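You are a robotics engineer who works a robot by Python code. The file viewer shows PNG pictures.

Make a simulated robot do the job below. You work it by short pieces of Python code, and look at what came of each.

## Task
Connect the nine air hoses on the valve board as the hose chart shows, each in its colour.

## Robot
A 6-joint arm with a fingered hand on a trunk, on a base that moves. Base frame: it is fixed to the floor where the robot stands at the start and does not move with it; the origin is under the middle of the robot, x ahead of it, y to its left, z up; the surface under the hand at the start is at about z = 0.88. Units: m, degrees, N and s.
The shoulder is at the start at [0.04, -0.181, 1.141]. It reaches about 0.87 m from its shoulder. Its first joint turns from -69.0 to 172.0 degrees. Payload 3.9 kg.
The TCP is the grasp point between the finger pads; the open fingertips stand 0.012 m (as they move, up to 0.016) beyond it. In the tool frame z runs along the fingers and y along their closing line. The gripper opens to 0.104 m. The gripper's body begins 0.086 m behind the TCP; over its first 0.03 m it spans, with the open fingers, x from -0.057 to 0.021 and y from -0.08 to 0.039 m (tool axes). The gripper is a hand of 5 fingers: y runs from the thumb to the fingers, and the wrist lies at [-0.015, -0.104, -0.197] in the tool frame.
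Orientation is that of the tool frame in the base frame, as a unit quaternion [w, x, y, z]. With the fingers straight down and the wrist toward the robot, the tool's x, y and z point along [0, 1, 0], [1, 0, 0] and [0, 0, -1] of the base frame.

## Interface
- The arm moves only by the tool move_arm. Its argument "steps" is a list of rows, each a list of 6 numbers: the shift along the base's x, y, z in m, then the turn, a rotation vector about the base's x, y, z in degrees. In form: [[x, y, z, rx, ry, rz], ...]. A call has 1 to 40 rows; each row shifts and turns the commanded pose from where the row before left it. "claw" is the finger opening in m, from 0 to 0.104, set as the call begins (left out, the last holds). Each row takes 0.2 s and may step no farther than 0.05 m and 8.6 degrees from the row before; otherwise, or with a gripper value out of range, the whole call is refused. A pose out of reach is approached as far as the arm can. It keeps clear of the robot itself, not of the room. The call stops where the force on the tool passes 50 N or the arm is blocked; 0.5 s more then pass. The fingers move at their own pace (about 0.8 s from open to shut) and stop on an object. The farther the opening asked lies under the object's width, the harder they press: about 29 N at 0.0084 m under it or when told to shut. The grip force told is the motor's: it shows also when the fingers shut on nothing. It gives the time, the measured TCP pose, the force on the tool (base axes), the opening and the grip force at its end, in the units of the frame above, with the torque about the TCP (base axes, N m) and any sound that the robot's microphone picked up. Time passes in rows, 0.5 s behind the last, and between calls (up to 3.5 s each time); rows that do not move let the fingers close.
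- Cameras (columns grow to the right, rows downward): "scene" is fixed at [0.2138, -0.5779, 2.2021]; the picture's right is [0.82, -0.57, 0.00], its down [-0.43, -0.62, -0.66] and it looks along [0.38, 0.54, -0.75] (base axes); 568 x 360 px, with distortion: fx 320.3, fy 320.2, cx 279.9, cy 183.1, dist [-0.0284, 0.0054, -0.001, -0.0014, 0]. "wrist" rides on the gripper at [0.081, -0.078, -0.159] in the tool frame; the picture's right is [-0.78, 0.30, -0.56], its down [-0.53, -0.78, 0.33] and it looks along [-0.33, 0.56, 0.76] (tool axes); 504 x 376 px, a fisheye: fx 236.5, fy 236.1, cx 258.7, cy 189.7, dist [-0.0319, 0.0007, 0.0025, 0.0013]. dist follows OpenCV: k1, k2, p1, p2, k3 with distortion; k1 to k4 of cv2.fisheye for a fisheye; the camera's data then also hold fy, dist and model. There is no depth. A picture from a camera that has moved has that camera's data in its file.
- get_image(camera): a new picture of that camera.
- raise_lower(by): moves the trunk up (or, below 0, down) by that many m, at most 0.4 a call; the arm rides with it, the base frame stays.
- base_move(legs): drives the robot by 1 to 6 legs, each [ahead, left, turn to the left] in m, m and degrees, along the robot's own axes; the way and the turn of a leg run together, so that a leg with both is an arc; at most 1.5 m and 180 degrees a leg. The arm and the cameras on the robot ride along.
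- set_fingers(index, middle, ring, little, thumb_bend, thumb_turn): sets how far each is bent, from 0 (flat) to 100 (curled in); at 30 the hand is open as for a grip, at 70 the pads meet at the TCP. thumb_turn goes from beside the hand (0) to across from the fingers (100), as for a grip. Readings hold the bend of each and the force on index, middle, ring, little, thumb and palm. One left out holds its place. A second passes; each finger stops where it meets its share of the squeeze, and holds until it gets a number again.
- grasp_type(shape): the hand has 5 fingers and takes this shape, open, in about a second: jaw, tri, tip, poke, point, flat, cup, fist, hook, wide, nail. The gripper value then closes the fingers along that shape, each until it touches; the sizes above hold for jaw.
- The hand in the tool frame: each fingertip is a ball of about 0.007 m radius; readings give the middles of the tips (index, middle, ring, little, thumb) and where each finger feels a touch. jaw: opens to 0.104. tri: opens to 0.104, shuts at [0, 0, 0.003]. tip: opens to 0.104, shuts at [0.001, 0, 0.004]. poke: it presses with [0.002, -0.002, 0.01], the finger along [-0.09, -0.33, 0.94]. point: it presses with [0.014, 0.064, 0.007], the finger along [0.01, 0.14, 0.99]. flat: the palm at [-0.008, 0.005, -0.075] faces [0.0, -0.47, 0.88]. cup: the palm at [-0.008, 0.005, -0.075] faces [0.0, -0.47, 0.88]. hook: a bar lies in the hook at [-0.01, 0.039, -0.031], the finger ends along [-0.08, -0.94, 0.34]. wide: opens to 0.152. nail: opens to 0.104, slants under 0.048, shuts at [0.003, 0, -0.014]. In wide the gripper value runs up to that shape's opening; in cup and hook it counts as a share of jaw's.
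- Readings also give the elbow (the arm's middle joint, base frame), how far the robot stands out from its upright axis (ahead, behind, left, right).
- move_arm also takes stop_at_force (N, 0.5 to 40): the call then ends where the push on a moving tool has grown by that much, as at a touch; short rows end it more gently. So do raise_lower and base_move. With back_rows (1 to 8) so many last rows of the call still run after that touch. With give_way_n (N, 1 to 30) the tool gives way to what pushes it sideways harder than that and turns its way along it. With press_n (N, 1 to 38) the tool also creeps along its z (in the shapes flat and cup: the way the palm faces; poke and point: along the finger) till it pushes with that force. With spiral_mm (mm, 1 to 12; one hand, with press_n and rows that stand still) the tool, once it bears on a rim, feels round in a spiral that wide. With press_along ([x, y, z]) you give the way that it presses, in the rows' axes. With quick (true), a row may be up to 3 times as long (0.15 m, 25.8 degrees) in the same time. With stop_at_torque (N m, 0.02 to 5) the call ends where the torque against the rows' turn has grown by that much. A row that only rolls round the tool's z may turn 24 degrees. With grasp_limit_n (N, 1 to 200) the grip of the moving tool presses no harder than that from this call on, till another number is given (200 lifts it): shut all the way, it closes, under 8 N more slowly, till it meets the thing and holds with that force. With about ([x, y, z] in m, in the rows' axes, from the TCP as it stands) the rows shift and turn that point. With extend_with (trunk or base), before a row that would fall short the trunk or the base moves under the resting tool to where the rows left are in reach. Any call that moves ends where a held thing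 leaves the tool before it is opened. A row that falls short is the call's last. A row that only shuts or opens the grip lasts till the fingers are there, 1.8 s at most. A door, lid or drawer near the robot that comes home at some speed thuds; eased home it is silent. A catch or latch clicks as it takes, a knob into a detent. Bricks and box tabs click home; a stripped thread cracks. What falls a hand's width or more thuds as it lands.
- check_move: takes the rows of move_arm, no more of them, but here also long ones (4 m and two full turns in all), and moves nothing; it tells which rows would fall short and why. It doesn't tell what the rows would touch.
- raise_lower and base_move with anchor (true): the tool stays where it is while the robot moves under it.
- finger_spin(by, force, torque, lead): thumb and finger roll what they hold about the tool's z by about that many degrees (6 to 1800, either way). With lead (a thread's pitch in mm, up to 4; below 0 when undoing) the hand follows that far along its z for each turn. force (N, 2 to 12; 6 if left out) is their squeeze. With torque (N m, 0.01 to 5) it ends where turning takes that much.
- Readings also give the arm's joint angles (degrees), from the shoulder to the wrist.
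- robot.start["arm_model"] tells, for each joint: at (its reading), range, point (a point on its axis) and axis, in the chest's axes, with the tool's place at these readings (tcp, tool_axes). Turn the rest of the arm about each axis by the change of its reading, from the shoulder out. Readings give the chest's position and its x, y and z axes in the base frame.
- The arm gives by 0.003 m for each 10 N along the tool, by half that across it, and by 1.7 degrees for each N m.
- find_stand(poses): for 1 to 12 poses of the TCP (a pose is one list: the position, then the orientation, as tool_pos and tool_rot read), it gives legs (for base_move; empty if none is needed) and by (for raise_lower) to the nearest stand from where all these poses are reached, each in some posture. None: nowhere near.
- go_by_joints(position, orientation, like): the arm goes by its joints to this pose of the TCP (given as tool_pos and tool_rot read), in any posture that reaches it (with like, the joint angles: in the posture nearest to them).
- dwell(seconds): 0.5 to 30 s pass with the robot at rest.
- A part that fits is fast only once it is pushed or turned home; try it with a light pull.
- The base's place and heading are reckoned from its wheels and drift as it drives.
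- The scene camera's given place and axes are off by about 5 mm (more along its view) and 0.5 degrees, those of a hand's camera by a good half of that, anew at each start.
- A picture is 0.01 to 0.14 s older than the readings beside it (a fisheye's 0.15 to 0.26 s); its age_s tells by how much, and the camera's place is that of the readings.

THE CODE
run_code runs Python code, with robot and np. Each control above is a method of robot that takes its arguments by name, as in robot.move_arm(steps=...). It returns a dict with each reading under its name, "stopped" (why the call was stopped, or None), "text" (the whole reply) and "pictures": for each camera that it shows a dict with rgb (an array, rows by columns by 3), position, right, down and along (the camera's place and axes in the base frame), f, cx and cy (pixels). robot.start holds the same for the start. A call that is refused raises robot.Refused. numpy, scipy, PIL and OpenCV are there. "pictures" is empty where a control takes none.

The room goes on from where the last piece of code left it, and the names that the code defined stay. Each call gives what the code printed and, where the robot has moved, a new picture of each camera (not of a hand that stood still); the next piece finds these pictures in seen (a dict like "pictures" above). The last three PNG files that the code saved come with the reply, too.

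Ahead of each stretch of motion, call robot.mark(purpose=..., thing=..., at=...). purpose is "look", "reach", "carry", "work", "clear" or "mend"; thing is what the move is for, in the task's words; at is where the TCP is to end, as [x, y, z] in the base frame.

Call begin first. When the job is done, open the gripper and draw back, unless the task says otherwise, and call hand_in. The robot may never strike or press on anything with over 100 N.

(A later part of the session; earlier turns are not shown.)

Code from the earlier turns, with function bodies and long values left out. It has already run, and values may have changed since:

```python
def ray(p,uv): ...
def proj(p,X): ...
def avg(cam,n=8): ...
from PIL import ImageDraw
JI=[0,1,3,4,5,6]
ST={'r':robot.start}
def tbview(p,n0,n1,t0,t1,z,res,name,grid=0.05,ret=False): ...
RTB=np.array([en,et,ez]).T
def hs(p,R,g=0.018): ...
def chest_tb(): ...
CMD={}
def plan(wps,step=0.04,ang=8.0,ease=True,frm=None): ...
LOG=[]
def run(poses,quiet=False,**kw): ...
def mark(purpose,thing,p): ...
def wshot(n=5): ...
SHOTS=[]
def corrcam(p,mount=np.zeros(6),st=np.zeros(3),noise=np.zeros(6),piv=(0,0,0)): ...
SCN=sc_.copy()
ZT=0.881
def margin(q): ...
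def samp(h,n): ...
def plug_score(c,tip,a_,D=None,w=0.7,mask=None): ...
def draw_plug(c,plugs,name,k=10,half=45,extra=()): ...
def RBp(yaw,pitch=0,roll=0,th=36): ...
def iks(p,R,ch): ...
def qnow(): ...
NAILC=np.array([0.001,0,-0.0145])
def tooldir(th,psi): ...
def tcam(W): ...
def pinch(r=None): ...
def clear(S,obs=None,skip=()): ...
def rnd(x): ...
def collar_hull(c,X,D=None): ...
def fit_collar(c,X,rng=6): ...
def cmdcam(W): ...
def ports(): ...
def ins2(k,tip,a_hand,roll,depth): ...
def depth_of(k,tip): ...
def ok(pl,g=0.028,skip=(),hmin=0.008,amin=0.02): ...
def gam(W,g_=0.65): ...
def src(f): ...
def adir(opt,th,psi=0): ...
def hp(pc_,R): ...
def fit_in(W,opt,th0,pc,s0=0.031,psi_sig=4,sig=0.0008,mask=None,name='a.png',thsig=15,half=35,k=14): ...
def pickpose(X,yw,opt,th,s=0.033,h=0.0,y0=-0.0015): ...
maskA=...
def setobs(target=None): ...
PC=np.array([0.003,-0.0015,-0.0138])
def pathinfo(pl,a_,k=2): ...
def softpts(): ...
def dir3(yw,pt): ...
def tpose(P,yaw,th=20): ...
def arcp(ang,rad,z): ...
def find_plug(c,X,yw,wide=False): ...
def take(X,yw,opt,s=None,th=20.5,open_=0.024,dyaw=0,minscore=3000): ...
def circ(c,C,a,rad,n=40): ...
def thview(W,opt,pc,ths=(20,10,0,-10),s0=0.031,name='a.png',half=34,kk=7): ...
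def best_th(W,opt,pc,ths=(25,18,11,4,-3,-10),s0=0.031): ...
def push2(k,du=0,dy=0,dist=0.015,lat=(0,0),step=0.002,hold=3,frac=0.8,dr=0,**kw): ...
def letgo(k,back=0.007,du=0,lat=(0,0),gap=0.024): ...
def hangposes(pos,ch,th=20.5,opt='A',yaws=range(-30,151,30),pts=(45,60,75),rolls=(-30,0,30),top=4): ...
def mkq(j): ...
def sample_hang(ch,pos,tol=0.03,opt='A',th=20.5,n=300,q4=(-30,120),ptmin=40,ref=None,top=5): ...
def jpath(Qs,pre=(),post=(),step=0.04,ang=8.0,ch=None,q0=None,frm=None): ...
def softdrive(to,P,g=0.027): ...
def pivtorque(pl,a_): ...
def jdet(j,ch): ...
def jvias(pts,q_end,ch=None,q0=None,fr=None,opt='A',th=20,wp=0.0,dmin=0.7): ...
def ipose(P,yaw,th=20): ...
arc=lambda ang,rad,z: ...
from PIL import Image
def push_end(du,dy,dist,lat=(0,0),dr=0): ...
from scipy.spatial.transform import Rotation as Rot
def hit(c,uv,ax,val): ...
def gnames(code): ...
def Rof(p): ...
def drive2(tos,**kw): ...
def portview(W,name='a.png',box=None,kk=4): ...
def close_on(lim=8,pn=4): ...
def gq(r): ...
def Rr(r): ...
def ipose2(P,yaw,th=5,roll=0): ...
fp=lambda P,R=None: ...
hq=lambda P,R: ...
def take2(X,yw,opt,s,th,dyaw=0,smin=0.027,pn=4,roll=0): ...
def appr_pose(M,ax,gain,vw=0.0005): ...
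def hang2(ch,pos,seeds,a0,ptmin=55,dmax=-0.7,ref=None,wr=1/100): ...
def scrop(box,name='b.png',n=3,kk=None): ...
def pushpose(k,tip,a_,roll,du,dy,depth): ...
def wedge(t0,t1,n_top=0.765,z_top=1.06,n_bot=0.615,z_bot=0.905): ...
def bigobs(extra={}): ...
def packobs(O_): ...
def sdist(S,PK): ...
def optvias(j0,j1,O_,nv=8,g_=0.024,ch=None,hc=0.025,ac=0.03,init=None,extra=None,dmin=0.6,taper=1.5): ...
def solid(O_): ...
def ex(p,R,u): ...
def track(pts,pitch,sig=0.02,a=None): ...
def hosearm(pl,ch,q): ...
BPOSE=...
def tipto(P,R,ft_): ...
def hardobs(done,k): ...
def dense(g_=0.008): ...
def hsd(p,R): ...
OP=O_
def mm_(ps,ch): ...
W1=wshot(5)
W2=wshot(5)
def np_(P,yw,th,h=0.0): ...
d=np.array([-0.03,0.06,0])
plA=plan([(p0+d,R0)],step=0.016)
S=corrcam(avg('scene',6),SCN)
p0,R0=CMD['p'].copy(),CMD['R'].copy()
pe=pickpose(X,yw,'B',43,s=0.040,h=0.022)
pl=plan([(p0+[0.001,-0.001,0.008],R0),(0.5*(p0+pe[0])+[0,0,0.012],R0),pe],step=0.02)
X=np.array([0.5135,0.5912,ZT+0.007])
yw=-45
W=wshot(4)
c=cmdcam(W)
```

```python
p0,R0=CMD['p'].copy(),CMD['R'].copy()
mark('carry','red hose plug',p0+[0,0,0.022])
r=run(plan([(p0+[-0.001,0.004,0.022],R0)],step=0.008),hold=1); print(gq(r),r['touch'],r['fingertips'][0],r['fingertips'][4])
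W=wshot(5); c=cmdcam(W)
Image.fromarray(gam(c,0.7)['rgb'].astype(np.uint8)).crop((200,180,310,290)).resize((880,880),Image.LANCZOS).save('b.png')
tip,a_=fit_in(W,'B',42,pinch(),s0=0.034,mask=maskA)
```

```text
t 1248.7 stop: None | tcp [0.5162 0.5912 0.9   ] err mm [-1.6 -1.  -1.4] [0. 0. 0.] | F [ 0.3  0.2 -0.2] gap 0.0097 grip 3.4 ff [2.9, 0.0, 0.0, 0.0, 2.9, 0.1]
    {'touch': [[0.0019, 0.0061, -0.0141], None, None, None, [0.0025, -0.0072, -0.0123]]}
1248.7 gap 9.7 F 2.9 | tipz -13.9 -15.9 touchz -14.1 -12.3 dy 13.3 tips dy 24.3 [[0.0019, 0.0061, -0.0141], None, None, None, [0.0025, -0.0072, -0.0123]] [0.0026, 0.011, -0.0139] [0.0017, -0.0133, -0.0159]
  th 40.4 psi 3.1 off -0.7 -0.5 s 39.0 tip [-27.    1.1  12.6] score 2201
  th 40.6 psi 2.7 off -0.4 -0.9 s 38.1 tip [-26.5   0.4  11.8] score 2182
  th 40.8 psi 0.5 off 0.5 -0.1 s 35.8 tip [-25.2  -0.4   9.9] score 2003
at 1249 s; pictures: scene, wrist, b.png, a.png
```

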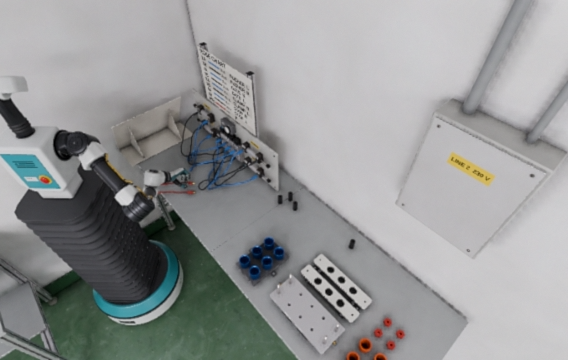

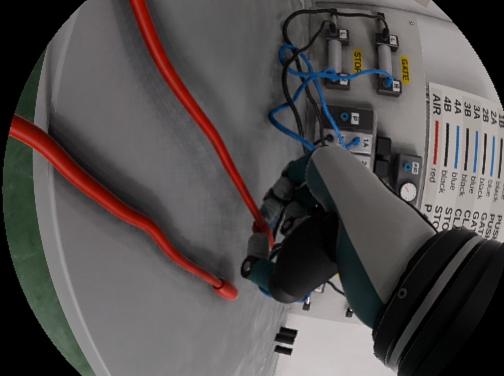

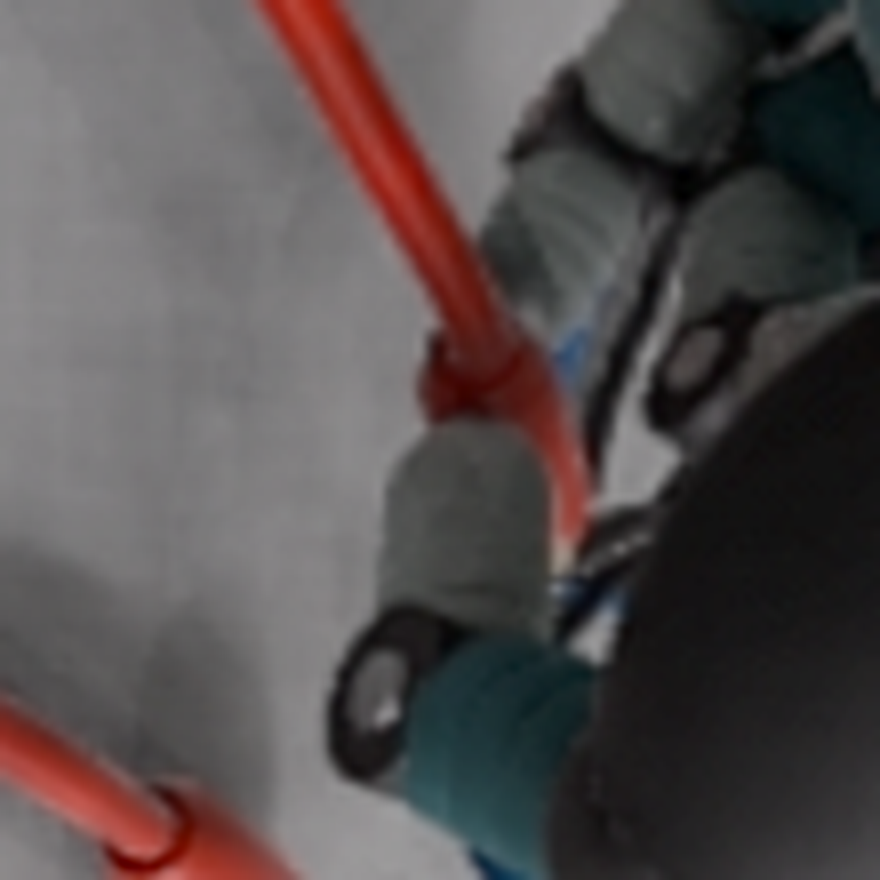

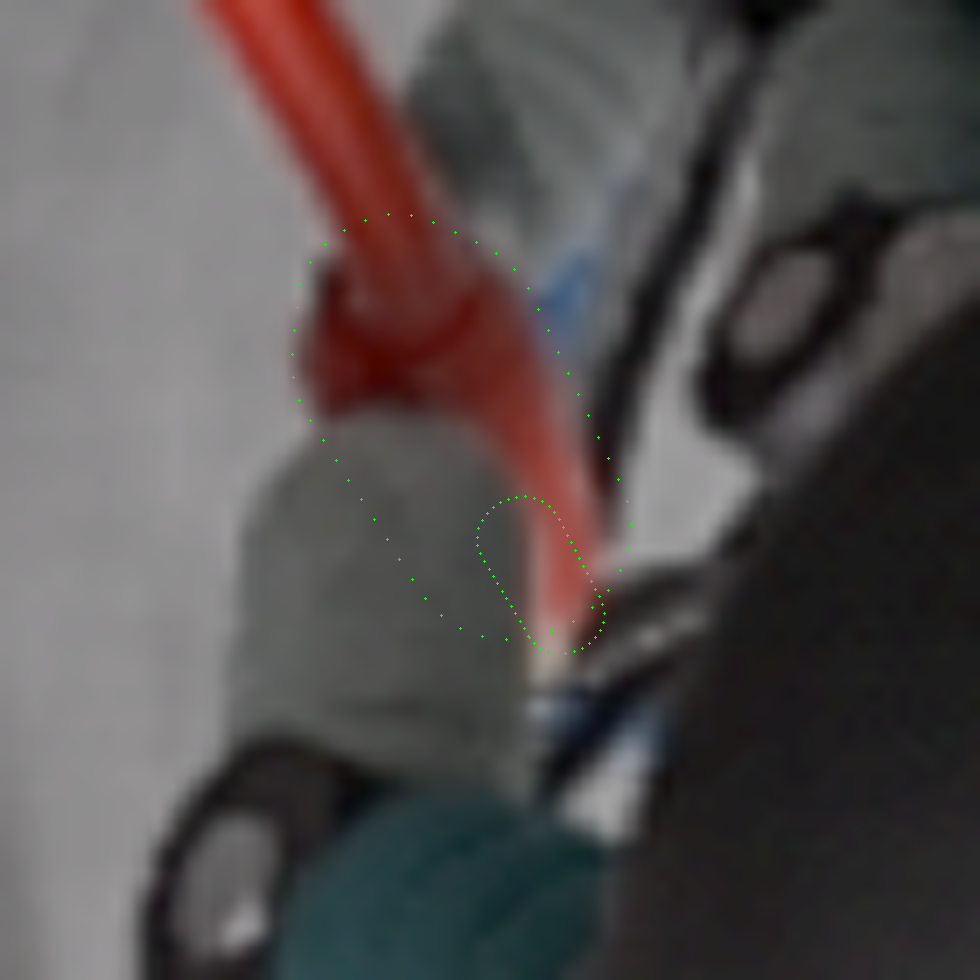

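```python
prev=None;n=0
out=[]
for r_ in LOG:
    g_=gq(r_) if r_.get('touch') else None
    if g_ and r_['time_s']>700 and r_['finger_gap']<0.016: out.append(g_+' x %.1f %.1f'%(r_['touch'][0][0]*1e3,r_['touch'][4][0]*1e3))
print(len(out)); print('\n'.join(out[-75:]))
```

```text
82
764.1 gap 9.1 F 11.6 | tipz -14.5 -15.6 touchz -11.7 -12.8 dy 13.8 tips dy 23.2 x 3.5 3.9
765.3 gap 9.3 F 3.5 | tipz -14.5 -15.0 touchz -13.4 -12.7 dy 13.3 tips dy 25.8 x 3.1 2.9
766.8 gap 7.6 F 7.4 | tipz -14.5 -15.6 touchz -14.1 -13.8 dy 13.4 tips dy 24.0 x 3.1 2.9
770.5 gap 8.0 F 6.2 | tipz -14.2 -15.1 touchz -14.4 -13.7 dy 13.9 tips dy 23.4 x 3.7 2.0
771.7 gap 6.9 F 10.0 | tipz -13.8 -15.3 touchz -12.7 -14.3 dy 12.7 tips dy 22.7 x 2.4 3.6
775.7 gap 6.1 F 20.4 | tipz -13.5 -15.3 touchz -12.3 -13.4 dy 12.7 tips dy 21.6 x 1.7 2.6
777.9 gap 6.3 F 25.1 | tipz -13.5 -16.2 touchz -12.4 -13.4 dy 10.7 tips dy 21.3 x 2.0 7.3
779.2 gap 5.5 F 23.1 | tipz -13.5 -16.6 touchz -12.0 -14.2 dy 11.9 tips dy 19.4 x 2.3 7.1
780.3 gap 4.8 F 21.6 | tipz -13.5 -16.0 touchz -13.0 -13.6 dy 11.5 tips dy 19.7 x 3.1 7.8
781.2 gap 3.9 F 19.9 | tipz -13.3 -15.6 touchz -10.8 -13.9 dy 12.4 tips dy 21.2 x 2.1 5.7
821.0 gap 9.4 F 11.5 | tipz -14.7 -15.8 touchz -13.3 -15.3 dy 15.7 tips dy 22.6 x 3.9 1.9
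823.1 gap 7.3 F 10.6 | tipz -14.1 -15.7 touchz -14.2 -14.3 dy 13.4 tips dy 21.5 x 4.1 3.1
833.4 gap 9.2 F 9.7 | tipz -14.0 -15.8 touchz -13.7 -14.2 dy 14.4 tips dy 23.6 x 3.8 0.9
834.5 gap 7.4 F 4.1 | tipz -13.3 -15.2 touchz -12.5 -15.2 dy 14.5 tips dy 24.5 x 4.0 1.6
839.7 gap 6.6 F 8.5 | tipz -13.2 -14.8 touchz -12.9 -14.9 dy 13.3 tips dy 23.2 x 3.3 1.5
843.3 gap 6.6 F 7.1 | tipz -13.2 -15.0 touchz -13.4 -14.9 dy 13.5 tips dy 23.4 x 4.9 0.9
844.3 gap 6.4 F 9.7 | tipz -12.8 -14.4 touchz -14.1 -14.8 dy 13.3 tips dy 21.7 x 3.8 0.9
854.2 gap 6.1 F 21.5 | tipz -13.4 -15.2 touchz -14.3 -14.8 dy 13.4 tips dy 22.5 x 3.4 2.2
855.4 gap 6.0 F 21.3 | tipz -13.4 -15.0 touchz -14.2 -14.8 dy 13.5 tips dy 21.7 x 2.9 1.2
857.8 gap 6.0 F 26.6 | tipz -13.4 -16.2 touchz -14.4 -15.6 dy 11.8 tips dy 20.7 x 3.2 -1.2
858.9 gap 5.9 F 27.0 | tipz -13.4 -15.7 touchz -12.5 -15.4 dy 11.3 tips dy 21.2 x 3.2 -0.3
893.6 gap 9.8 F 8.0 | tipz -14.5 -16.0 touchz -14.1 -13.8 dy 16.2 tips dy 23.7 x 3.4 2.6
894.7 gap 9.6 F 3.4 | tipz -14.0 -16.0 touchz -14.2 -16.3 dy 11.2 tips dy 23.9 x 3.6 3.9
895.9 gap 8.1 F 6.7 | tipz -14.0 -15.1 touchz -14.1 -15.0 dy 11.8 tips dy 23.5 x 2.8 2.3
905.4 gap 7.3 F 7.7 | tipz -14.0 -15.1 touchz -14.9 -14.8 dy 13.0 tips dy 23.5 x 2.8 3.1
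911.7 gap 7.4 F 6.8 | tipz -14.0 -15.1 touchz -13.0 -14.8 dy 12.7 tips dy 23.5 x 3.2 2.9
934.2 gap 5.9 F 8.5 | tipz -14.3 -15.3 touchz -9.8 -11.7 dy 11.2 tips dy 22.2 x 4.8 3.1
936.3 gap 6.1 F 6.3 | tipz -14.3 -15.3 touchz -10.2 -11.4 dy 12.2 tips dy 22.2 x 2.3 3.6
951.5 gap 8.7 F 11.4 | tipz -14.4 -15.9 touchz -12.5 -14.5 dy 15.7 tips dy 22.7 x 2.8 2.1
952.4 gap 7.5 F 3.6 | tipz -12.7 -15.3 touchz -12.9 -15.2 dy 12.6 tips dy 24.2 x 3.7 3.1
957.6 gap 6.3 F 6.7 | tipz -13.1 -14.9 touchz -12.7 -15.7 dy 12.9 tips dy 21.7 x 3.0 3.6
959.4 gap 6.1 F 9.9 | tipz -13.1 -14.8 touchz -13.2 -14.2 dy 12.6 tips dy 22.6 x 3.9 3.4
964.0 gap 5.3 F 22.2 | tipz -13.9 -14.8 touchz -12.6 -14.3 dy 12.5 tips dy 20.3 x 3.9 3.5
966.3 gap 4.8 F 28.7 | tipz -12.9 -16.3 touchz -12.3 -12.0 dy 12.3 tips dy 20.8 x 2.5 2.0
967.3 gap 4.8 F 26.2 | tipz -13.3 -15.5 touchz -13.5 -13.3 dy 11.7 tips dy 21.8 x 2.8 3.5
978.9 gap 7.6 F 10.8 | tipz -13.5 -15.7 touchz -12.9 -14.4 dy 15.9 tips dy 21.3 x 2.0 1.7
980.2 gap 7.3 F 4.8 | tipz -13.1 -15.2 touchz -13.1 -15.1 dy 14.2 tips dy 23.7 x 3.2 2.8
984.5 gap 5.8 F 8.2 | tipz -12.9 -14.4 touchz -12.7 -14.8 dy 12.8 tips dy 22.0 x 3.5 3.0
1001.1 gap 5.9 F 8.3 | tipz -12.9 -14.4 touchz -12.7 -13.8 dy 12.4 tips dy 22.0 x 2.9 2.2
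1002.0 gap 5.9 F 9.8 | tipz -13.1 -14.4 touchz -12.8 -14.6 dy 13.5 tips dy 22.5 x 3.4 3.1
1012.3 gap 5.1 F 23.0 | tipz -13.1 -15.8 touchz -12.8 -13.2 dy 11.9 tips dy 20.5 x 3.2 2.4
1014.6 gap 5.0 F 30.1 | tipz -13.1 -15.2 touchz -11.9 -11.8 dy 11.8 tips dy 19.5 x 2.5 1.9
1015.7 gap 4.7 F 28.8 | tipz -13.1 -15.6 touchz -12.0 -13.5 dy 10.5 tips dy 22.0 x 2.6 0.9
1032.0 gap 10.1 F 9.3 | tipz -15.4 -16.3 touchz -12.5 -14.6 dy 16.7 tips dy 22.3 x 2.4 2.4
1032.9 gap 8.5 F 3.5 | tipz -13.5 -16.3 touchz -13.9 -14.9 dy 13.2 tips dy 23.8 x 2.8 2.9
1039.8 gap 6.4 F 6.7 | tipz -13.7 -15.2 touchz -12.2 -15.4 dy 14.1 tips dy 22.9 x 3.0 2.9
1041.1 gap 6.6 F 10.0 | tipz -13.3 -15.2 touchz -12.3 -13.3 dy 13.4 tips dy 22.0 x 4.0 2.8
1041.7 gap 6.6 F 10.0 | tipz -13.3 -15.2 touchz -12.6 -13.7 dy 13.5 tips dy 22.0 x 3.8 2.8
1056.4 gap 4.5 F 23.4 | tipz -13.3 -14.9 touchz -12.3 -12.4 dy 13.8 tips dy 21.1 x 2.3 0.7
1063.2 gap 4.7 F 27.5 | tipz -13.3 -14.9 touchz -12.0 -11.7 dy 13.8 tips dy 21.1 x 2.9 0.7
1065.6 gap 4.6 F 29.3 | tipz -13.3 -15.6 touchz -10.8 -10.8 dy 12.2 tips dy 20.9 x 2.1 0.4
1066.6 gap 4.5 F 28.4 | tipz -13.3 -14.2 touchz -11.6 -12.4 dy 12.6 tips dy 21.7 x 2.1 0.1
1089.2 gap 9.1 F 9.6 | tipz -13.7 -16.8 touchz -12.1 -14.2 dy 15.5 tips dy 22.7 x 2.5 2.6
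1090.1 gap 8.8 F 3.5 | tipz -13.0 -16.8 touchz -14.4 -15.2 dy 12.9 tips dy 24.0 x 3.3 2.5
1097.2 gap 7.6 F 5.5 | tipz -13.8 -15.2 touchz -14.5 -14.5 dy 14.1 tips dy 22.6 x 3.2 3.3
1121.4 gap 7.3 F 6.9 | tipz -14.4 -15.2 touchz -13.6 -15.0 dy 13.2 tips dy 22.9 x 3.0 3.6
1123.4 gap 7.0 F 10.1 | tipz -14.0 -15.2 touchz -14.1 -15.3 dy 13.3 tips dy 22.4 x 4.3 3.9
1131.1 gap 6.8 F 21.4 | tipz -14.0 -16.1 touchz -14.5 -14.8 dy 13.4 tips dy 20.9 x 4.3 3.4
1132.0 gap 6.6 F 22.0 | tipz -14.0 -15.9 touchz -13.7 -14.5 dy 12.7 tips dy 21.5 x 2.7 4.6
1134.3 gap 7.0 F 27.4 | tipz -14.3 -16.0 touchz -14.2 -14.0 dy 11.4 tips dy 21.8 x 3.1 -0.6
1135.2 gap 6.8 F 27.3 | tipz -13.3 -16.1 touchz -13.7 -14.8 dy 13.0 tips dy 20.9 x 3.4 -0.5
1162.1 gap 8.1 F 10.6 | tipz -13.9 -16.1 touchz -13.2 -14.4 dy 15.3 tips dy 23.0 x 1.8 2.5
1163.9 gap 5.7 F 9.3 | tipz -13.2 -15.4 touchz -13.3 -15.5 dy 13.3 tips dy 21.6 x 3.3 3.5
1165.5 gap 4.9 F 9.4 | tipz -12.1 -15.2 touchz -12.5 -14.2 dy 13.3 tips dy 22.4 x 4.0 0.9
1175.8 gap 5.0 F 9.3 | tipz -12.1 -15.2 touchz -13.0 -13.7 dy 12.9 tips dy 22.4 x 3.2 2.7
1179.3 gap 4.9 F 11.8 | tipz -12.8 -15.2 touchz -13.0 -14.4 dy 14.2 tips dy 23.0 x 2.8 2.2
1202.1 gap 3.8 F 22.7 | tipz -12.8 -15.7 touchz -12.6 -12.0 dy 13.4 tips dy 22.3 x 2.5 2.0
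1205.0 gap 4.3 F 13.2 | tipz -11.5 -15.0 touchz -12.6 -14.0 dy 14.6 tips dy 22.1 x 3.2 0.8
1211.7 gap 4.3 F 13.0 | tipz -12.2 -15.0 touchz -12.9 -14.7 dy 13.2 tips dy 21.9 x 2.2 2.9
1215.2 gap 4.3 F 13.0 | tipz -12.2 -15.0 touchz -13.4 -14.6 dy 12.7 tips dy 21.9 x 3.1 2.0
1218.7 gap 4.5 F 24.2 | tipz -12.2 -15.3 touchz -13.4 -13.7 dy 12.7 tips dy 21.1 x 3.1 1.2
1221.1 gap 3.6 F 28.3 | tipz -12.2 -16.0 touchz -12.8 -13.4 dy 12.0 tips dy 19.8 x 1.9 -1.8
1222.0 gap 3.4 F 28.5 | tipz -12.2 -15.0 touchz -13.2 -13.6 dy 13.1 tips dy 20.1 x 3.6 0.9
1247.4 gap 11.4 F 9.0 | tipz -15.5 -15.9 touchz -10.6 -10.4 dy 12.9 tips dy 24.6 x 3.4 3.4
1248.7 gap 9.7 F 2.9 | tipz -13.9 -15.9 touchz -14.1 -12.3 dy 13.3 tips dy 24.3 x 1.9 2.5
at 1249 s; pictures: none, as the robot has not moved
```

```python
Wh=[w for w in SHOTS if abs(w['r']['time_s']-1231.4)<0.3][0]; cl=cmdcam(Wh); Cl=cl['position']@RTB; Ct=cmdcam(W2)['position']@RTB
def o2(u,v): return np.array([0.84-v*0.0005,0.9-u*0.0005,ZT+0.003])
def tri2(top,low):
    T=np.array([o2(*x) for x in top]); s=np.linspace(0,len(T)-1,200); T=np.array([np.interp(s,np.arange(len(T)),T[:,i]) for i in range(3)]).T
    D=T-Ct; D/=np.linalg.norm(D,axis=1)[:,None]; out=[]
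    for u,v in low:
        d=ray(cl,[(u+.5)/2-.5,(v+.5)/2-.5])[0]@RTB; N=np.cross(D,d); dist=np.abs(N@(Cl-Ct))/np.linalg.norm(N,axis=1); i=dist.argmin()
        a=np.linalg.lstsq(np.c_[D[i],-d],Cl-Ct,rcond=None)[0]; out.append(Ct+D[i]*a[0]); print((Ct+D[i]*a[0]).round(3),round(dist[i]*1e3,1),end='; ')
    print(); return np.array(out)
H2A=tri2([(515,110),(450,160),(400,195),(345,235),(320,275),(260,308)],[(676,288),(655,250),(632,220),(618,195),(605,172)])
H2B=tri2([(505,130),(498,205),(450,240),(380,280),(300,328)],[(625,285),(620,255),(610,220),(595,190)])
H4B=tri2([(712,130),(690,190),(620,275),(570,298),(500,370),(390,445)],[(578,285),(568,255),(550,222),(535,195)])
H4A=tri2([(735,222),(690,290),(605,370),(555,440),(520,475),(490,535),(447,572)],[(590,302),(560,290),(530,275),(508,255)])
H4A2=tri2([(447,572),(420,535),(385,480)],[(515,230),(535,218),(550,203)])
print(ports()['2A'],ports()['1A'],ports()['1B'],ports()['P'])
```

```text
[0.755 0.675 0.972] 0.0; [0.734 0.706 0.953] 0.2; [0.711 0.728 0.936] 0.1; [0.7   0.746 0.926] 0.2; [0.692 0.76  0.915] 3.7; 
[0.724 0.675 0.93 ] 0.2; [0.71  0.699 0.927] 0.1; [0.694 0.725 0.921] 0.1; [0.682 0.743 0.91 ] 3.4; 
[0.648 0.673 0.908] 0.5; [0.632 0.694 0.905] 0.3; [0.622 0.704 0.894] 10.2; [0.617 0.705 0.883] 26.2; 
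[0.592 0.666 0.929] 0.2; [0.578 0.672 0.915] 0.0; [0.566 0.676 0.902] 3.4; [0.559 0.676 0.892] 13.4; 
[0.596 0.706 0.881] 0.1; [0.603 0.707 0.89 ] 7.8; [0.606 0.706 0.897] 18.3; 
[0.80128784 0.65330551 0.988039  ] [0.80007508 0.69730717 0.988039  ] [0.80007508 0.69730717 0.93817082] [0.798948   0.74294407 0.96275475]
at 1249 s; pictures: none, as the robot has not moved
```

```python
k='P'; setobs(k); ch=chest_tb()
a0=adir('B',36); pcB=pinch(); tipB=pcB+a0*0.036
pre=ins2(k,tipB,a0,-39,-0.022)
j0=qnow()[JI]; j1=max(iks(*pre,ch),key=margin)[JI]; print(j0.round(),j1.round(),(pre[0]+pre[1]@PC).round(3))
w1=hp((0.515,0.63,0.945),RBp(-42,0,-5,40)); w2=hp((0.565,0.69,0.995),RBp(-28,0,-18,39)); w3=hp((0.655,0.735,0.995),RBp(-10,0,-33,37)); w4=ins2(k,tipB,a0,-39,-0.05); w4=(w4[0]+[0,0,0.01],w4[1])
pl=plan([w1,w2,w3,w4,pre],step=0.03,ang=7)
print(ok(pl,0.01,hmin=0.003)); pathinfo(pl,a0)
HS={'h%d'%i:(p_,np.ones(3)*0.004,np.eye(3)) for i,p_ in enumerate(np.vstack([H2A,H2B,H4B[:2],H4A[:3],[[0.63,0.645,0.95],[0.67,0.61,0.965]]]))}
print([rnd(clear(hs(p,R,0.01),HS))[0] for p,R in pl])
for th in (42,38,34,30):
    a_=adir('B',th); print(th,[(rl,[round(clear(hsd(*ins2(k,pcB+a_*0.036,a_,rl,d_)),OP)[0]*1e3,1) for d_ in (0,0.015)]) for rl in (-48,-44,-40,-36,-32)])
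```

```text
[-52.  43. 117. -37. -56.  47.] [ 19.  34.  81.  16. -78. -70.] [0.74  0.741 0.963]
rows 13 ikerr 0.004 jump 19 margin (-4, 12, [-70, 132, 86, 43, -15, 20]) arm (0.093, 'hose GATE R', 6, 12) hand (0.006, 'hose GATE R', 14, 12) end [-70, 132, 86, 43, -15, 20]
NOT OK ["would fall short: row 3, 4 (row 3: the arm can't take that pose from this posture; short by 0.007 m and 1.0 degrees; another posture of the arm reaches the last pose; with extend_with the robot looks for a place from which the rows are in reach)"]
False
[0.509 0.61  0.922] yaw -44 pitch 7 | [0.523 0.647 0.962] yaw -38 pitch 4 | [0.555 0.682 0.993] yaw -29 pitch 3 | [0.6   0.713 0.995] yaw -20 pitch 3 | [0.651 0.734 0.995] yaw -10 pitch 1 | [0.703 0.74  0.977] yaw -0 pitch 0 | [0.74  0.741 0.963] yaw 2 pitch 0 | [0.74  0.741 0.963] yaw 2 pitch 0 | 
[0.044, 0.044, 0.047, 0.054, 0.059, 0.064, 0.069, 0.075, 0.061, 0.044, 0.028, 0.022, 0.02]
42 [(-48, [17.0, 8.5]), (-44, [15.2, 11.1]), (-40, [13.4, 9.3]), (-36, [11.8, 7.5]), (-32, [10.3, 5.9])]
38 [(-48, [13.8, 2.9]), (-44, [15.2, 7.3]), (-40, [13.5, 9.5]), (-36, [11.8, 7.6]), (-32, [10.3, 6.0])]
34 [(-48, [7.6, -1.8]), (-44, [11.4, 3.4]), (-40, [13.5, 9.0]), (-36, [10.9, 5.9]), (-32, [9.9, 4.5])]
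30 [(-48, [2.0, -4.7]), (-44, [6.4, 0.3]), (-40, [11.0, 5.9]), (-36, [8.0, 5.7]), (-32, [6.8, 4.3])]
at 1249 s; pictures: scene, wrist
```

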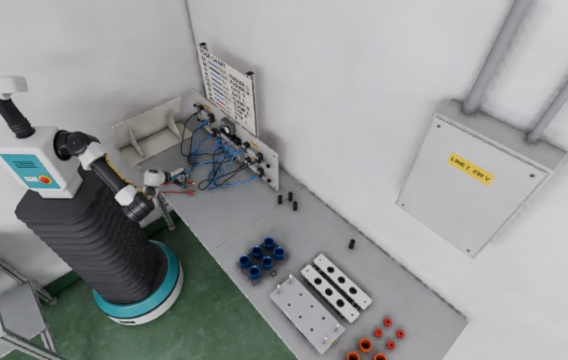

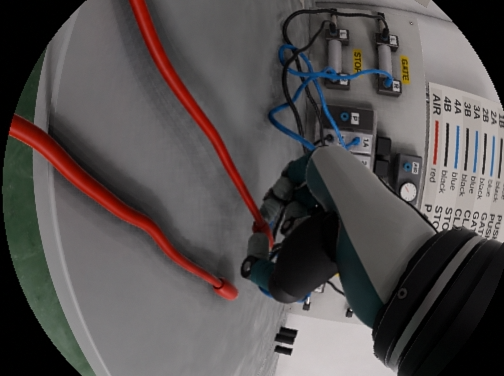

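```python
j4=max(iks(*w4,ch),key=margin)[JI]
O_=solid(bigobs(HS))
tr=track([CMD['p']+CMD['R']@PC,(0.52,0.645,0.95),(0.575,0.70,0.985),(0.655,0.735,0.99),w4[0]+w4[1]@PC],[-5]*5,sig=0.012)
V=optvias(j0,j4,O_,nv=7,g_=0.01,hc=0.025,extra=tr)
pl=jpath(V+[w4],post=[pre],step=0.03,ang=7)
print(ok(pl,0.01,hmin=0.003)); pathinfo(pl,a0)
print([rnd(clear(hs(p,R,0.01),HS))[0] for p,R in pl])
```

```text
cost 8.0 [[-46, 40, 121, -31, -61, 33], [-31, 36, 124, -19, -69, 5], [-13, 35, 117, -5, -76, -23], [5, 35, 101, 9, -81, -52]]
rows 13 ikerr 0.000 jump 11 margin (17, 0, [-49, 42, 119, -34, -58, 41]) arm (0.105, 'hose GATE R', 7, 12) hand (0.006, 'hose GATE R', 14, 12) end [19, 34, 81, 16, -78, -70]
True
[0.511 0.612 0.92 ] yaw -44 pitch 9 | [0.53  0.653 0.954] yaw -39 pitch 12 | [0.565 0.69  0.978] yaw -31 pitch 13 | [0.612 0.717 0.988] yaw -20 pitch 13 | [0.659 0.733 0.986] yaw -10 pitch 9 | [0.704 0.739 0.976] yaw -0 pitch 2 | [0.74  0.741 0.963] yaw 2 pitch 0 | [0.74  0.741 0.963] yaw 2 pitch 0 | 
[0.041, 0.037, 0.037, 0.041, 0.048, 0.056, 0.065, 0.064, 0.048, 0.035, 0.027, 0.022, 0.02]
at 1249 s; pictures: scene, wrist
```

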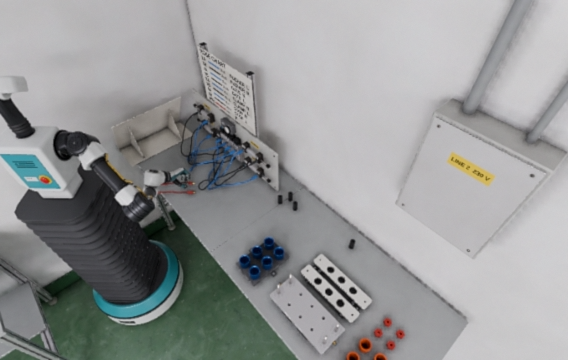

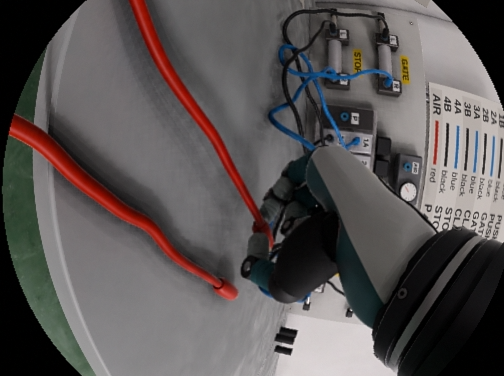

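```python
pl=jpath(V[:-1]+[V[-1]],step=0.028,ang=7); pathinfo(pl[-1:],a0); plC=pl
if ok(pl,0.01,hmin=0.003):
    mark('carry','red hose plug to P',pre[0]); r=run(pl,hold=1,claw=0,grasp_limit_n=15); print(gq(r))
    W=wshot(6); c=cmdcam(W); Wp=W
    Image.fromarray(gam(c,0.7)['rgb'].astype(np.uint8)).resize((1008,752),Image.LANCZOS).save('b.png')
    tip,a_=fit_in(W,'B',38,pinch(),s0=0.035,mask=maskA)
    S=corrcam(avg('scene',6),SCN); tbview(gam(S,0.7),0.30,0.8,0.4,0.9,ZT+0.005,0.0006,'c.png')
```

```text
[0.678 0.736 0.982] yaw -6 pitch 6 | [0.678 0.736 0.982] yaw -6 pitch 6 | 
rows 11 ikerr 0.000 jump 10 margin (16, 0, [-50, 42, 119, -35, -58, 41]) arm (0.112, 'table', 7, 0) hand (0.032, 'table', 0, 0) end [5, 35, 101, 9, -81, -52]
t 1252.2 stop: None | tcp [0.6878 0.7312 0.9739] err mm [-0.6  0.4 -1. ] [ 0.1  0.1 -0.1] | F [-0.1  0.   0.4] gap 0.0087 grip 6.7 ff [6.4, 0.1, 0.0, 0.1, 6.3, 0.0]
    {'touch': [[0.002, 0.0059, -0.0118], None, None, None, [0.0017, -0.0068, -0.012]]}
1252.2 gap 8.7 F 6.4 | tipz -14.2 -14.4 touchz -11.8 -12.0 dy 12.7 tips dy 23.6
  th 39.8 psi 1.4 off -1.0 -0.7 s 37.8 tip [-26.5  -0.3  13.1] score 2096
  th 39.1 psi 1.0 off -1.3 -0.6 s 37.8 tip [-26.6  -0.4  12.9] score 2089
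  th 39.9 psi 2.5 off -0.7 -1.1 s 36.9 tip [-26.    0.1  12.4] score 2088
at 1252 s; pictures: scene, wrist, b.png, a.png, c.png
```

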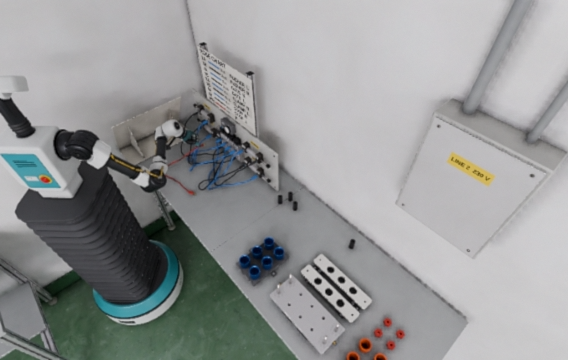

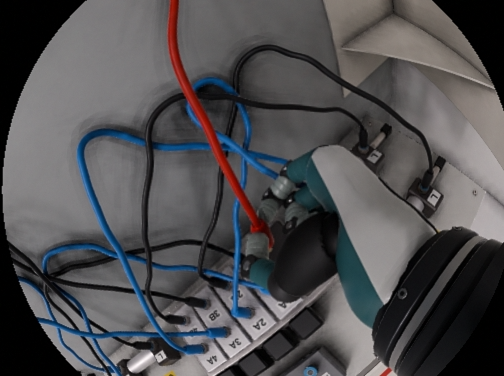

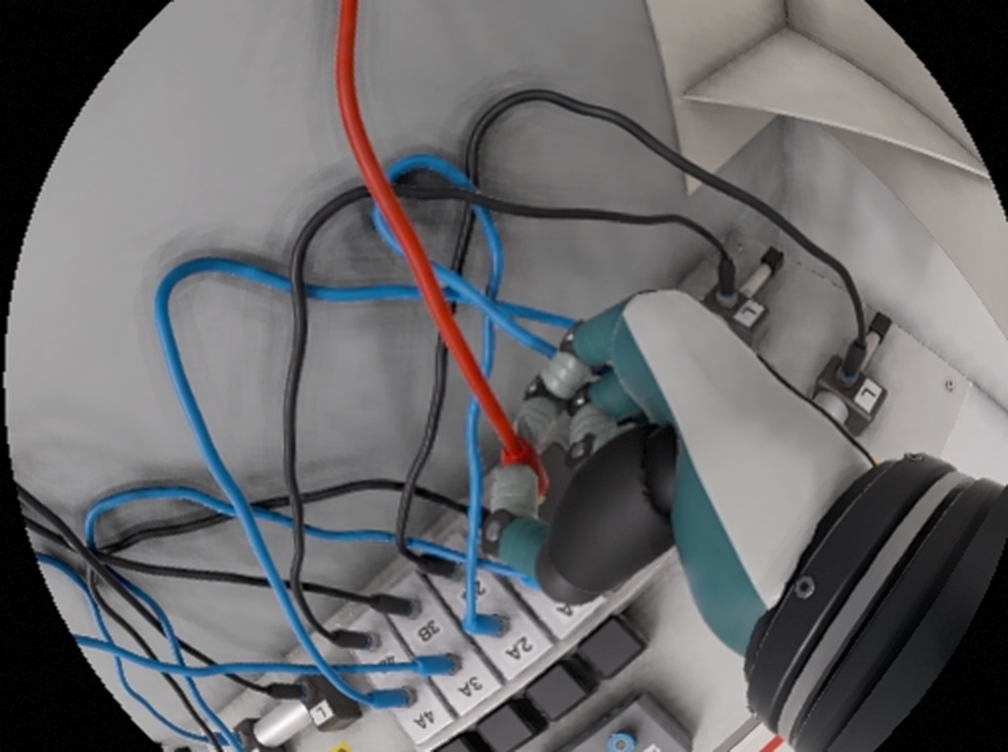

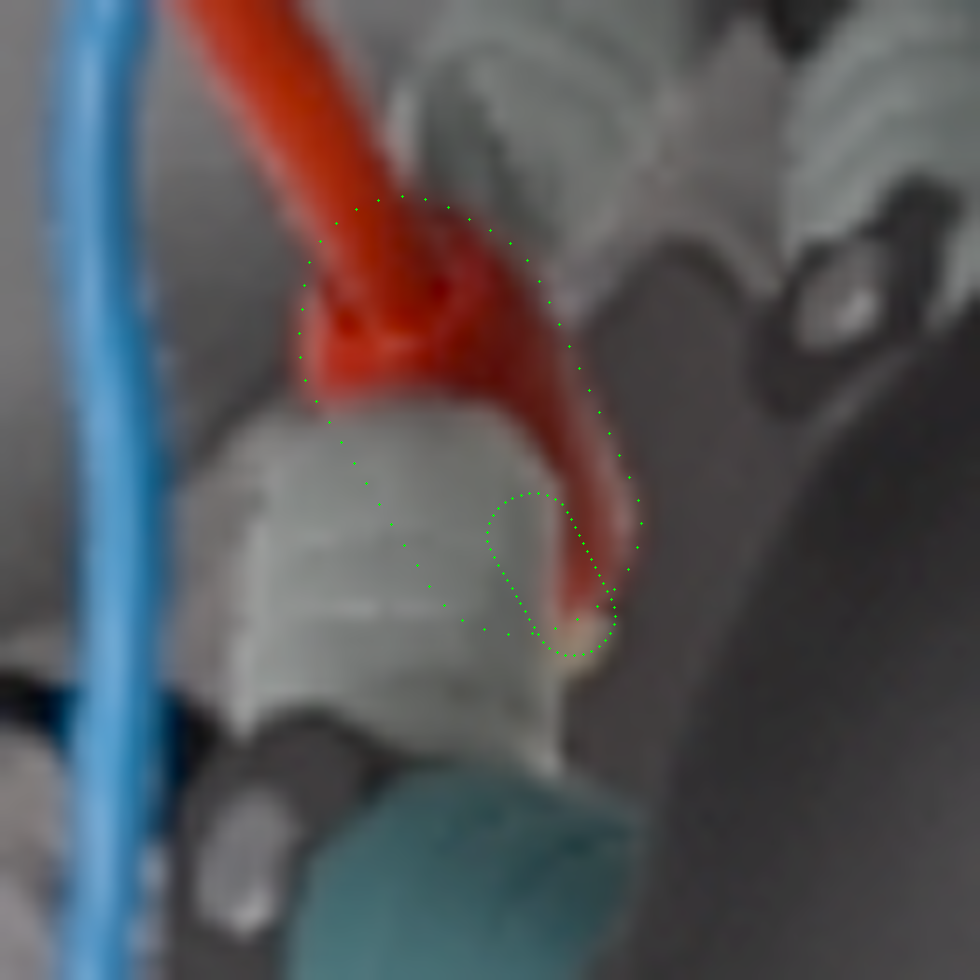

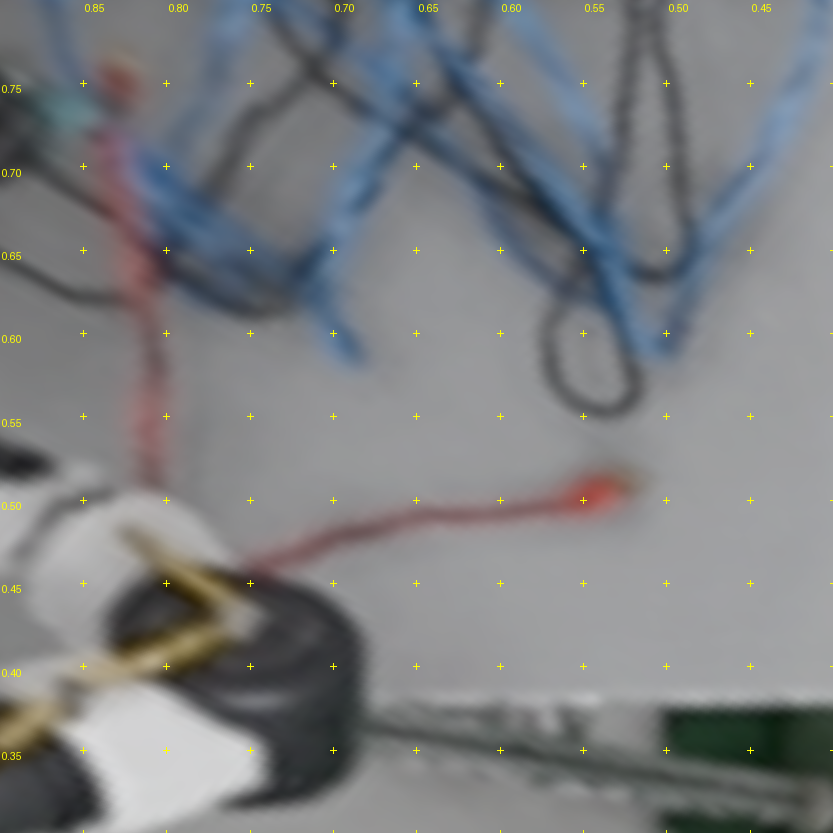

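```python
Pp=ports()
for w in [W1,W2,Wh]+[w for w in SHOTS if 1242<w['r']['time_s']<1249]+[Wp]:
    cc=cmdcam(w); C0=cc['position']@RTB; o=[]
    for k_ in ('P','AIR'):
        try: ob=fit_collar(cc,Pp[k_],3)
        except Exception as e: ob=None
        if ob and ob[1]>0.05:
            d=ray(cc,ob[0])[0]@RTB; X=C0+d*np.linalg.norm(Pp[k_]-C0); o.append((k_,((X-Pp[k_])*1e3).round(1).tolist(),round(ob[1],2)))
    print(w['r']['time_s'],C0.round(2),o)
cc=cmdcam(Wp); box_=(160,270,330,376); kk=6
I=Image.fromarray(gam(cc,0.7)['rgb'].astype(np.uint8)).crop(box_).resize(((box_[2]-box_[0])*kk,(box_[3]-box_[1])*kk),Image.LANCZOS); dd=ImageDraw.Draw(I)
for k_ in ('2A','3A','4A','2B','3B','4B','AIR'):
    for u,v in samp(collar_hull(cc,Pp[k_]),24)[0]:
        u=(u-box_[0]+.5)*kk-.5; v=(v-box_[1]+.5)*kk-.5; dd.ellipse([u-1,v-1,u+1,v+1],fill='yellow')
I.save('a.png'); print(BPOSE)
```

```text
1225.0 [0.74 0.67 1.14] [('P', [-1.0, 0.8, -0.0], np.float64(0.38))]
1226.2 [0.74 0.67 1.18] [('P', [-0.1, -0.2, -0.1], np.float64(0.37)), ('AIR', [-0.3, 1.0, -0.3], np.float64(0.47))]
1231.4 [0.33 0.68 0.98] [('P', [-0.4, 1.7, -3.2], np.float64(0.29)), ('AIR', [0.6, 2.6, -2.1], np.float64(0.29))]
1242.6 [0.35 0.67 0.96] [('P', [-0.2, 0.9, 1.0], np.float64(0.3)), ('AIR', [-0.4, 0.8, 1.2], np.float64(0.3))]
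1243.9 [0.35 0.65 0.94] [('P', [-0.2, 0.5, 1.4], np.float64(0.29)), ('AIR', [-0.4, 0.7, 1.1], np.float64(0.34))]
1247.4 [0.35 0.65 0.94] [('P', [-0.3, 1.4, 0.6], np.float64(0.29)), ('AIR', [-0.2, 1.0, 0.5], np.float64(0.32))]
1248.7 [0.34 0.65 0.96] [('P', [-0.5, 2.3, 2.4], np.float64(0.28)), ('AIR', [-0.8, 2.5, 2.3], np.float64(0.32))]
1252.2 [0.52 0.73 1.07] []
[ 8.01246762e-01  6.54795765e-01  2.75545998e-02 -5.00000000e-04]
at 1252 s; pictures: a.png
```

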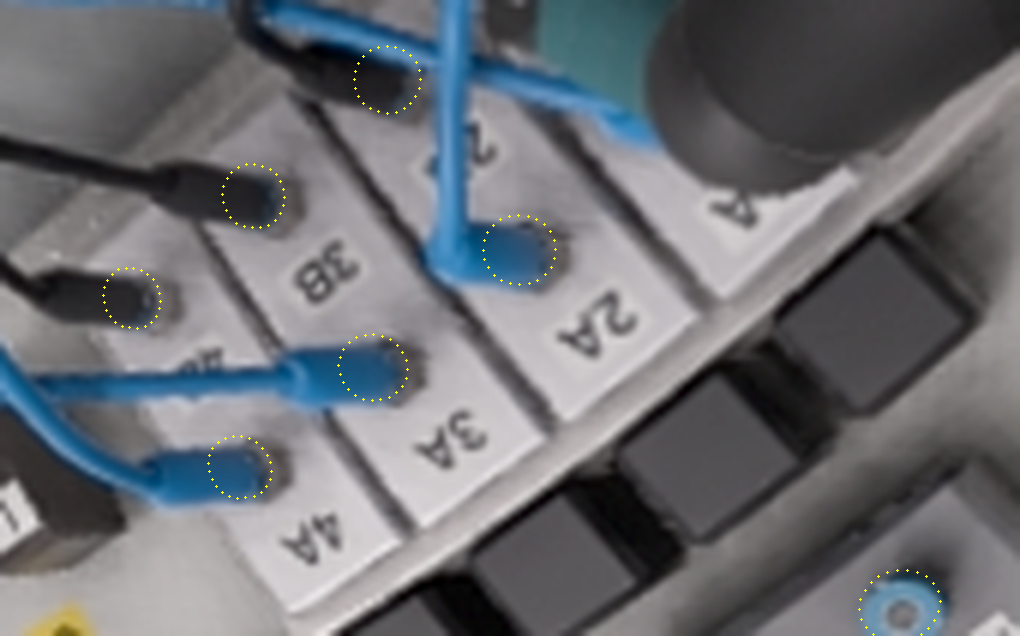

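```python
c=tcam(Wp); I=draw_plug(gam(c,0.8),[(tip,a_)],None,half=35,k=14); print(I.org,I.k)
uv=np.array([(577+.5)/14-.5+I.org[0],(634+.5)/14-.5+I.org[1]])
d=ray(c,uv)[0]; C0=np.array(c['position']); pc_=np.array([0.0018,-0.0009,-0.0122]); print(pinch(),ST['r']['fingertips'][0],ST['r']['fingertips'][4])
for s_ in (0.034,0.036,0.038):
    b_=d@(C0-pc_); lam=-b_+np.sqrt(b_*b_-((C0-pc_)@(C0-pc_)-s_*s_)); T=C0+lam*d; a2=(T-pc_)/s_
    print(s_,(T*1e3).round(1),'th %.1f psi %.1f'%(np.degrees(np.arctan2(a2[2],-a2[0])),np.degrees(np.arcsin(a2[1]))))
    if s_==0.036: tip2,a_2=T,a2
draw_plug(gam(c,0.8),[(tip2,a_2)],'a.png',half=35,k=14)
for rl in (-46,-42,-38,-34):
    print(rl,[(du,dy,rnd(clear(hsd(*pushpose(k,tip2,a_2,rl,du,dy,0.018)),OP))[:2]) for du,dy in ((0,0),(-8,-3),(-12,-5),(-8,3))])
for r_ in LOG:
    if 771<r_['time_s']<783: print(r_['time_s'],np.round(r_['wrist_force'],1),r_.get('heard'),r_['fingertips'][0],r_['fingertips'][4],np.round(Rot.from_quat(np.roll(r_['tool_rot'],-1)).as_matrix()[:,2]@RTB,2),(np.array(r_['tool_pos'])@RTB).round(4))
```

```text
(229, 204) 14
[ 0.00185 -0.00045 -0.0119 ] [0.0039, 0.0112, -0.0142] [0.0029, -0.0124, -0.0144]
0.034 [-23.9  -5.    9.7] th 40.4 psi -6.9
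0.036 [-25.1  -4.3  11.5] th 41.4 psi -5.4
0.038 [-26.3  -3.6  13.3] th 42.2 psi -4.1
-46 [(0, 0, (0.003, 'tail GATE R')), (-8, -3, (0.007, 'tail GATE R')), (-12, -5, (0.01, 'tail GATE R')), (-8, 3, (-0.0, 'tail GATE R'))]
-42 [(0, 0, (0.007, 'tail GATE R')), (-8, -3, (0.012, 'tail GATE R')), (-12, -5, (0.013, 'plug 1A')), (-8, 3, (0.005, 'tail GATE R'))]
-38 [(0, 0, (0.011, 'plug 1A')), (-8, -3, (0.011, 'plug 1A')), (-12, -5, (0.011, 'plug 1A')), (-8, 3, (0.011, 'tail GATE R'))]
-34 [(0, 0, (0.009, 'plug 1A')), (-8, -3, (0.009, 'plug 1A')), (-12, -5, (0.009, 'plug 1A')), (-8, 3, (0.009, 'plug GATE R'))]
771.7 [ 0.  -0.5 -0.9] None [0.0048, 0.0089, -0.0138] [0.0027, -0.0138, -0.0153] [ 0.36  0.   -0.93] [0.7802 0.8178 1.0363]
775.7 [-3.8 -1.8  1.3] None [0.0038, 0.0078, -0.0135] [0.0027, -0.0138, -0.0153] [ 0.36  0.   -0.93] [0.7878 0.8213 1.0371]
777.9 [-23.   -5.3  -1.1] None [0.0038, 0.0078, -0.0135] [0.0081, -0.0135, -0.0162] [ 0.43  0.02 -0.9 ] [0.7954 0.8212 1.0369]
779.2 [-17.8  -3.6  -2.2] None [0.0038, 0.0078, -0.0135] [0.008, -0.0116, -0.0166] [ 0.43  0.1  -0.9 ] [0.8011 0.8204 1.0366]
780.3 [-17.2  -4.5  -2.8] snap [0.0038, 0.0078, -0.0135] [0.0092, -0.0119, -0.016] [ 0.43  0.12 -0.89] [0.8053 0.8218 1.0376]
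781.2 [-4.3 -3.2  0.6] None [0.0042, 0.0082, -0.0133] [0.0072, -0.013, -0.0156] [ 0.45  0.07 -0.89] [0.8051 0.8194 1.0383]
at 1252 s; pictures: a.png
```

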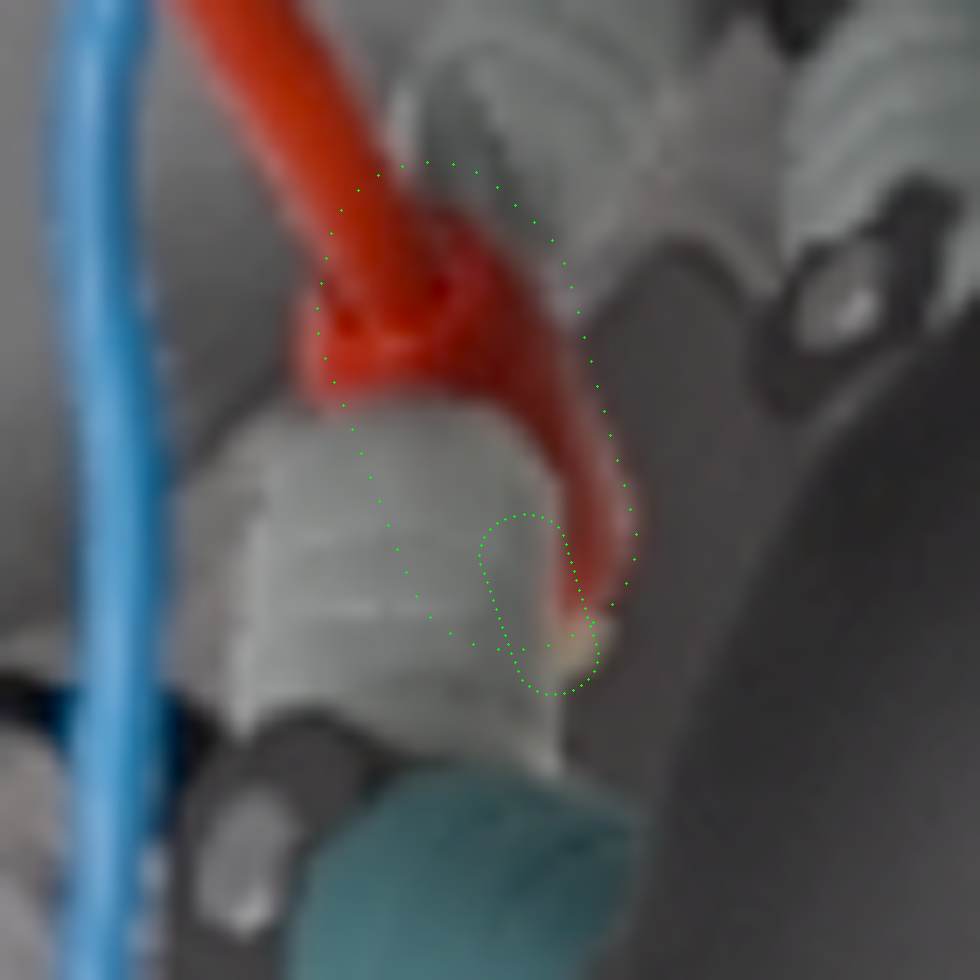

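```python
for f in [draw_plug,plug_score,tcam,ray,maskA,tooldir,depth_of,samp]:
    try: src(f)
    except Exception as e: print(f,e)
print(proj(c,tip),proj(c,tip2),uv)
```

```text
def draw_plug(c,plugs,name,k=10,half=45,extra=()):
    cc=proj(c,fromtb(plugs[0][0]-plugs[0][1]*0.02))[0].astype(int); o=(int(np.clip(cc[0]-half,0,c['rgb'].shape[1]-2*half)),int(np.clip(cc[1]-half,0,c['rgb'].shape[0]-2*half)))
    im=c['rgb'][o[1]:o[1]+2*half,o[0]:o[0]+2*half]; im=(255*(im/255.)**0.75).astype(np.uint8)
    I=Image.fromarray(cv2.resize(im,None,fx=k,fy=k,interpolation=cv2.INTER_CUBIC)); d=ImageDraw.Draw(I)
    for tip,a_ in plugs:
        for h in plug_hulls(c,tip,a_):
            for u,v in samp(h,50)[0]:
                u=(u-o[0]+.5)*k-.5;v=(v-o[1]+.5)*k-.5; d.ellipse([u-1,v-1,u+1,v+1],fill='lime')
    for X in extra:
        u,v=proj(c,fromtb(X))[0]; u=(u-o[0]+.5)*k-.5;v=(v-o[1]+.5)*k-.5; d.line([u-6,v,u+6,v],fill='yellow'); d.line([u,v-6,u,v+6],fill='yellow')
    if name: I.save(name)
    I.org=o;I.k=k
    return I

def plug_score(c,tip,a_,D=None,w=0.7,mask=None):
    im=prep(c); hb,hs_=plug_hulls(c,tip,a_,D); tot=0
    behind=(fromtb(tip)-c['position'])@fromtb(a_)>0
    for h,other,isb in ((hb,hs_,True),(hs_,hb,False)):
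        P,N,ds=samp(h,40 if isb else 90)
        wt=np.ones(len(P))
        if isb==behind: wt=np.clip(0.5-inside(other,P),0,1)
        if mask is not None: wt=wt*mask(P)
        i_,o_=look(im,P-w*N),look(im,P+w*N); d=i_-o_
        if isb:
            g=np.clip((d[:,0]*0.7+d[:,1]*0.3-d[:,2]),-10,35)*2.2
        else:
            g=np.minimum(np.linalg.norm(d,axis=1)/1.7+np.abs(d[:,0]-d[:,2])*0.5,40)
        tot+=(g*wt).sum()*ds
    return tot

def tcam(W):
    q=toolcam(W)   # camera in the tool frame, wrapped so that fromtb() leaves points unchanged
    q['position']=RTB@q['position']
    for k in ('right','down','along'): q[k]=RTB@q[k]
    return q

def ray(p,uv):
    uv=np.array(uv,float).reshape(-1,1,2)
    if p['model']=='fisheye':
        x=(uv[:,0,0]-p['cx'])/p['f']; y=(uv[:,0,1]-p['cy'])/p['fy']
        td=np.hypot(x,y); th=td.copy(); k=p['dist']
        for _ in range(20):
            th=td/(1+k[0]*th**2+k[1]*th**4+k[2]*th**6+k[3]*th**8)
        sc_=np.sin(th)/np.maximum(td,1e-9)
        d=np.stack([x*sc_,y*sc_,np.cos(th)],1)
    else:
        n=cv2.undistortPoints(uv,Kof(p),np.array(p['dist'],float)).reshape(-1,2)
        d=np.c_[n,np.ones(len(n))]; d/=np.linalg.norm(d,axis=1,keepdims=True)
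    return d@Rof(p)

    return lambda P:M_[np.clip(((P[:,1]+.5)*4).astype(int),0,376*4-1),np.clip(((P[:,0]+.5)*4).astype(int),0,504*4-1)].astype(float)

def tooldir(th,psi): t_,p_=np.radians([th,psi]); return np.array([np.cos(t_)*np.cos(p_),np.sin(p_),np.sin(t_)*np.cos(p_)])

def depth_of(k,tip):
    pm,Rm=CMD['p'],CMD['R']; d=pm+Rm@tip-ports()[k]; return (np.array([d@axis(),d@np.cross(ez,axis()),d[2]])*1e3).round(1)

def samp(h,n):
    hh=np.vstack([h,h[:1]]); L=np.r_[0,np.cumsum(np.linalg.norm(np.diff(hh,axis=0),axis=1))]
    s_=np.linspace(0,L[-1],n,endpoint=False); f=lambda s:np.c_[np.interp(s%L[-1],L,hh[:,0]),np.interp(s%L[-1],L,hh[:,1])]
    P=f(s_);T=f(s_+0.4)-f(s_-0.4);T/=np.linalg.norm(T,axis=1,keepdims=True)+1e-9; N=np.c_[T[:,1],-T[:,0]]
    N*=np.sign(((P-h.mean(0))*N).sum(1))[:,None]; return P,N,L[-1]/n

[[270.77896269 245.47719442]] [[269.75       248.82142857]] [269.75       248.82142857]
at 1252 s; pictures: none, as the robot has not moved
```

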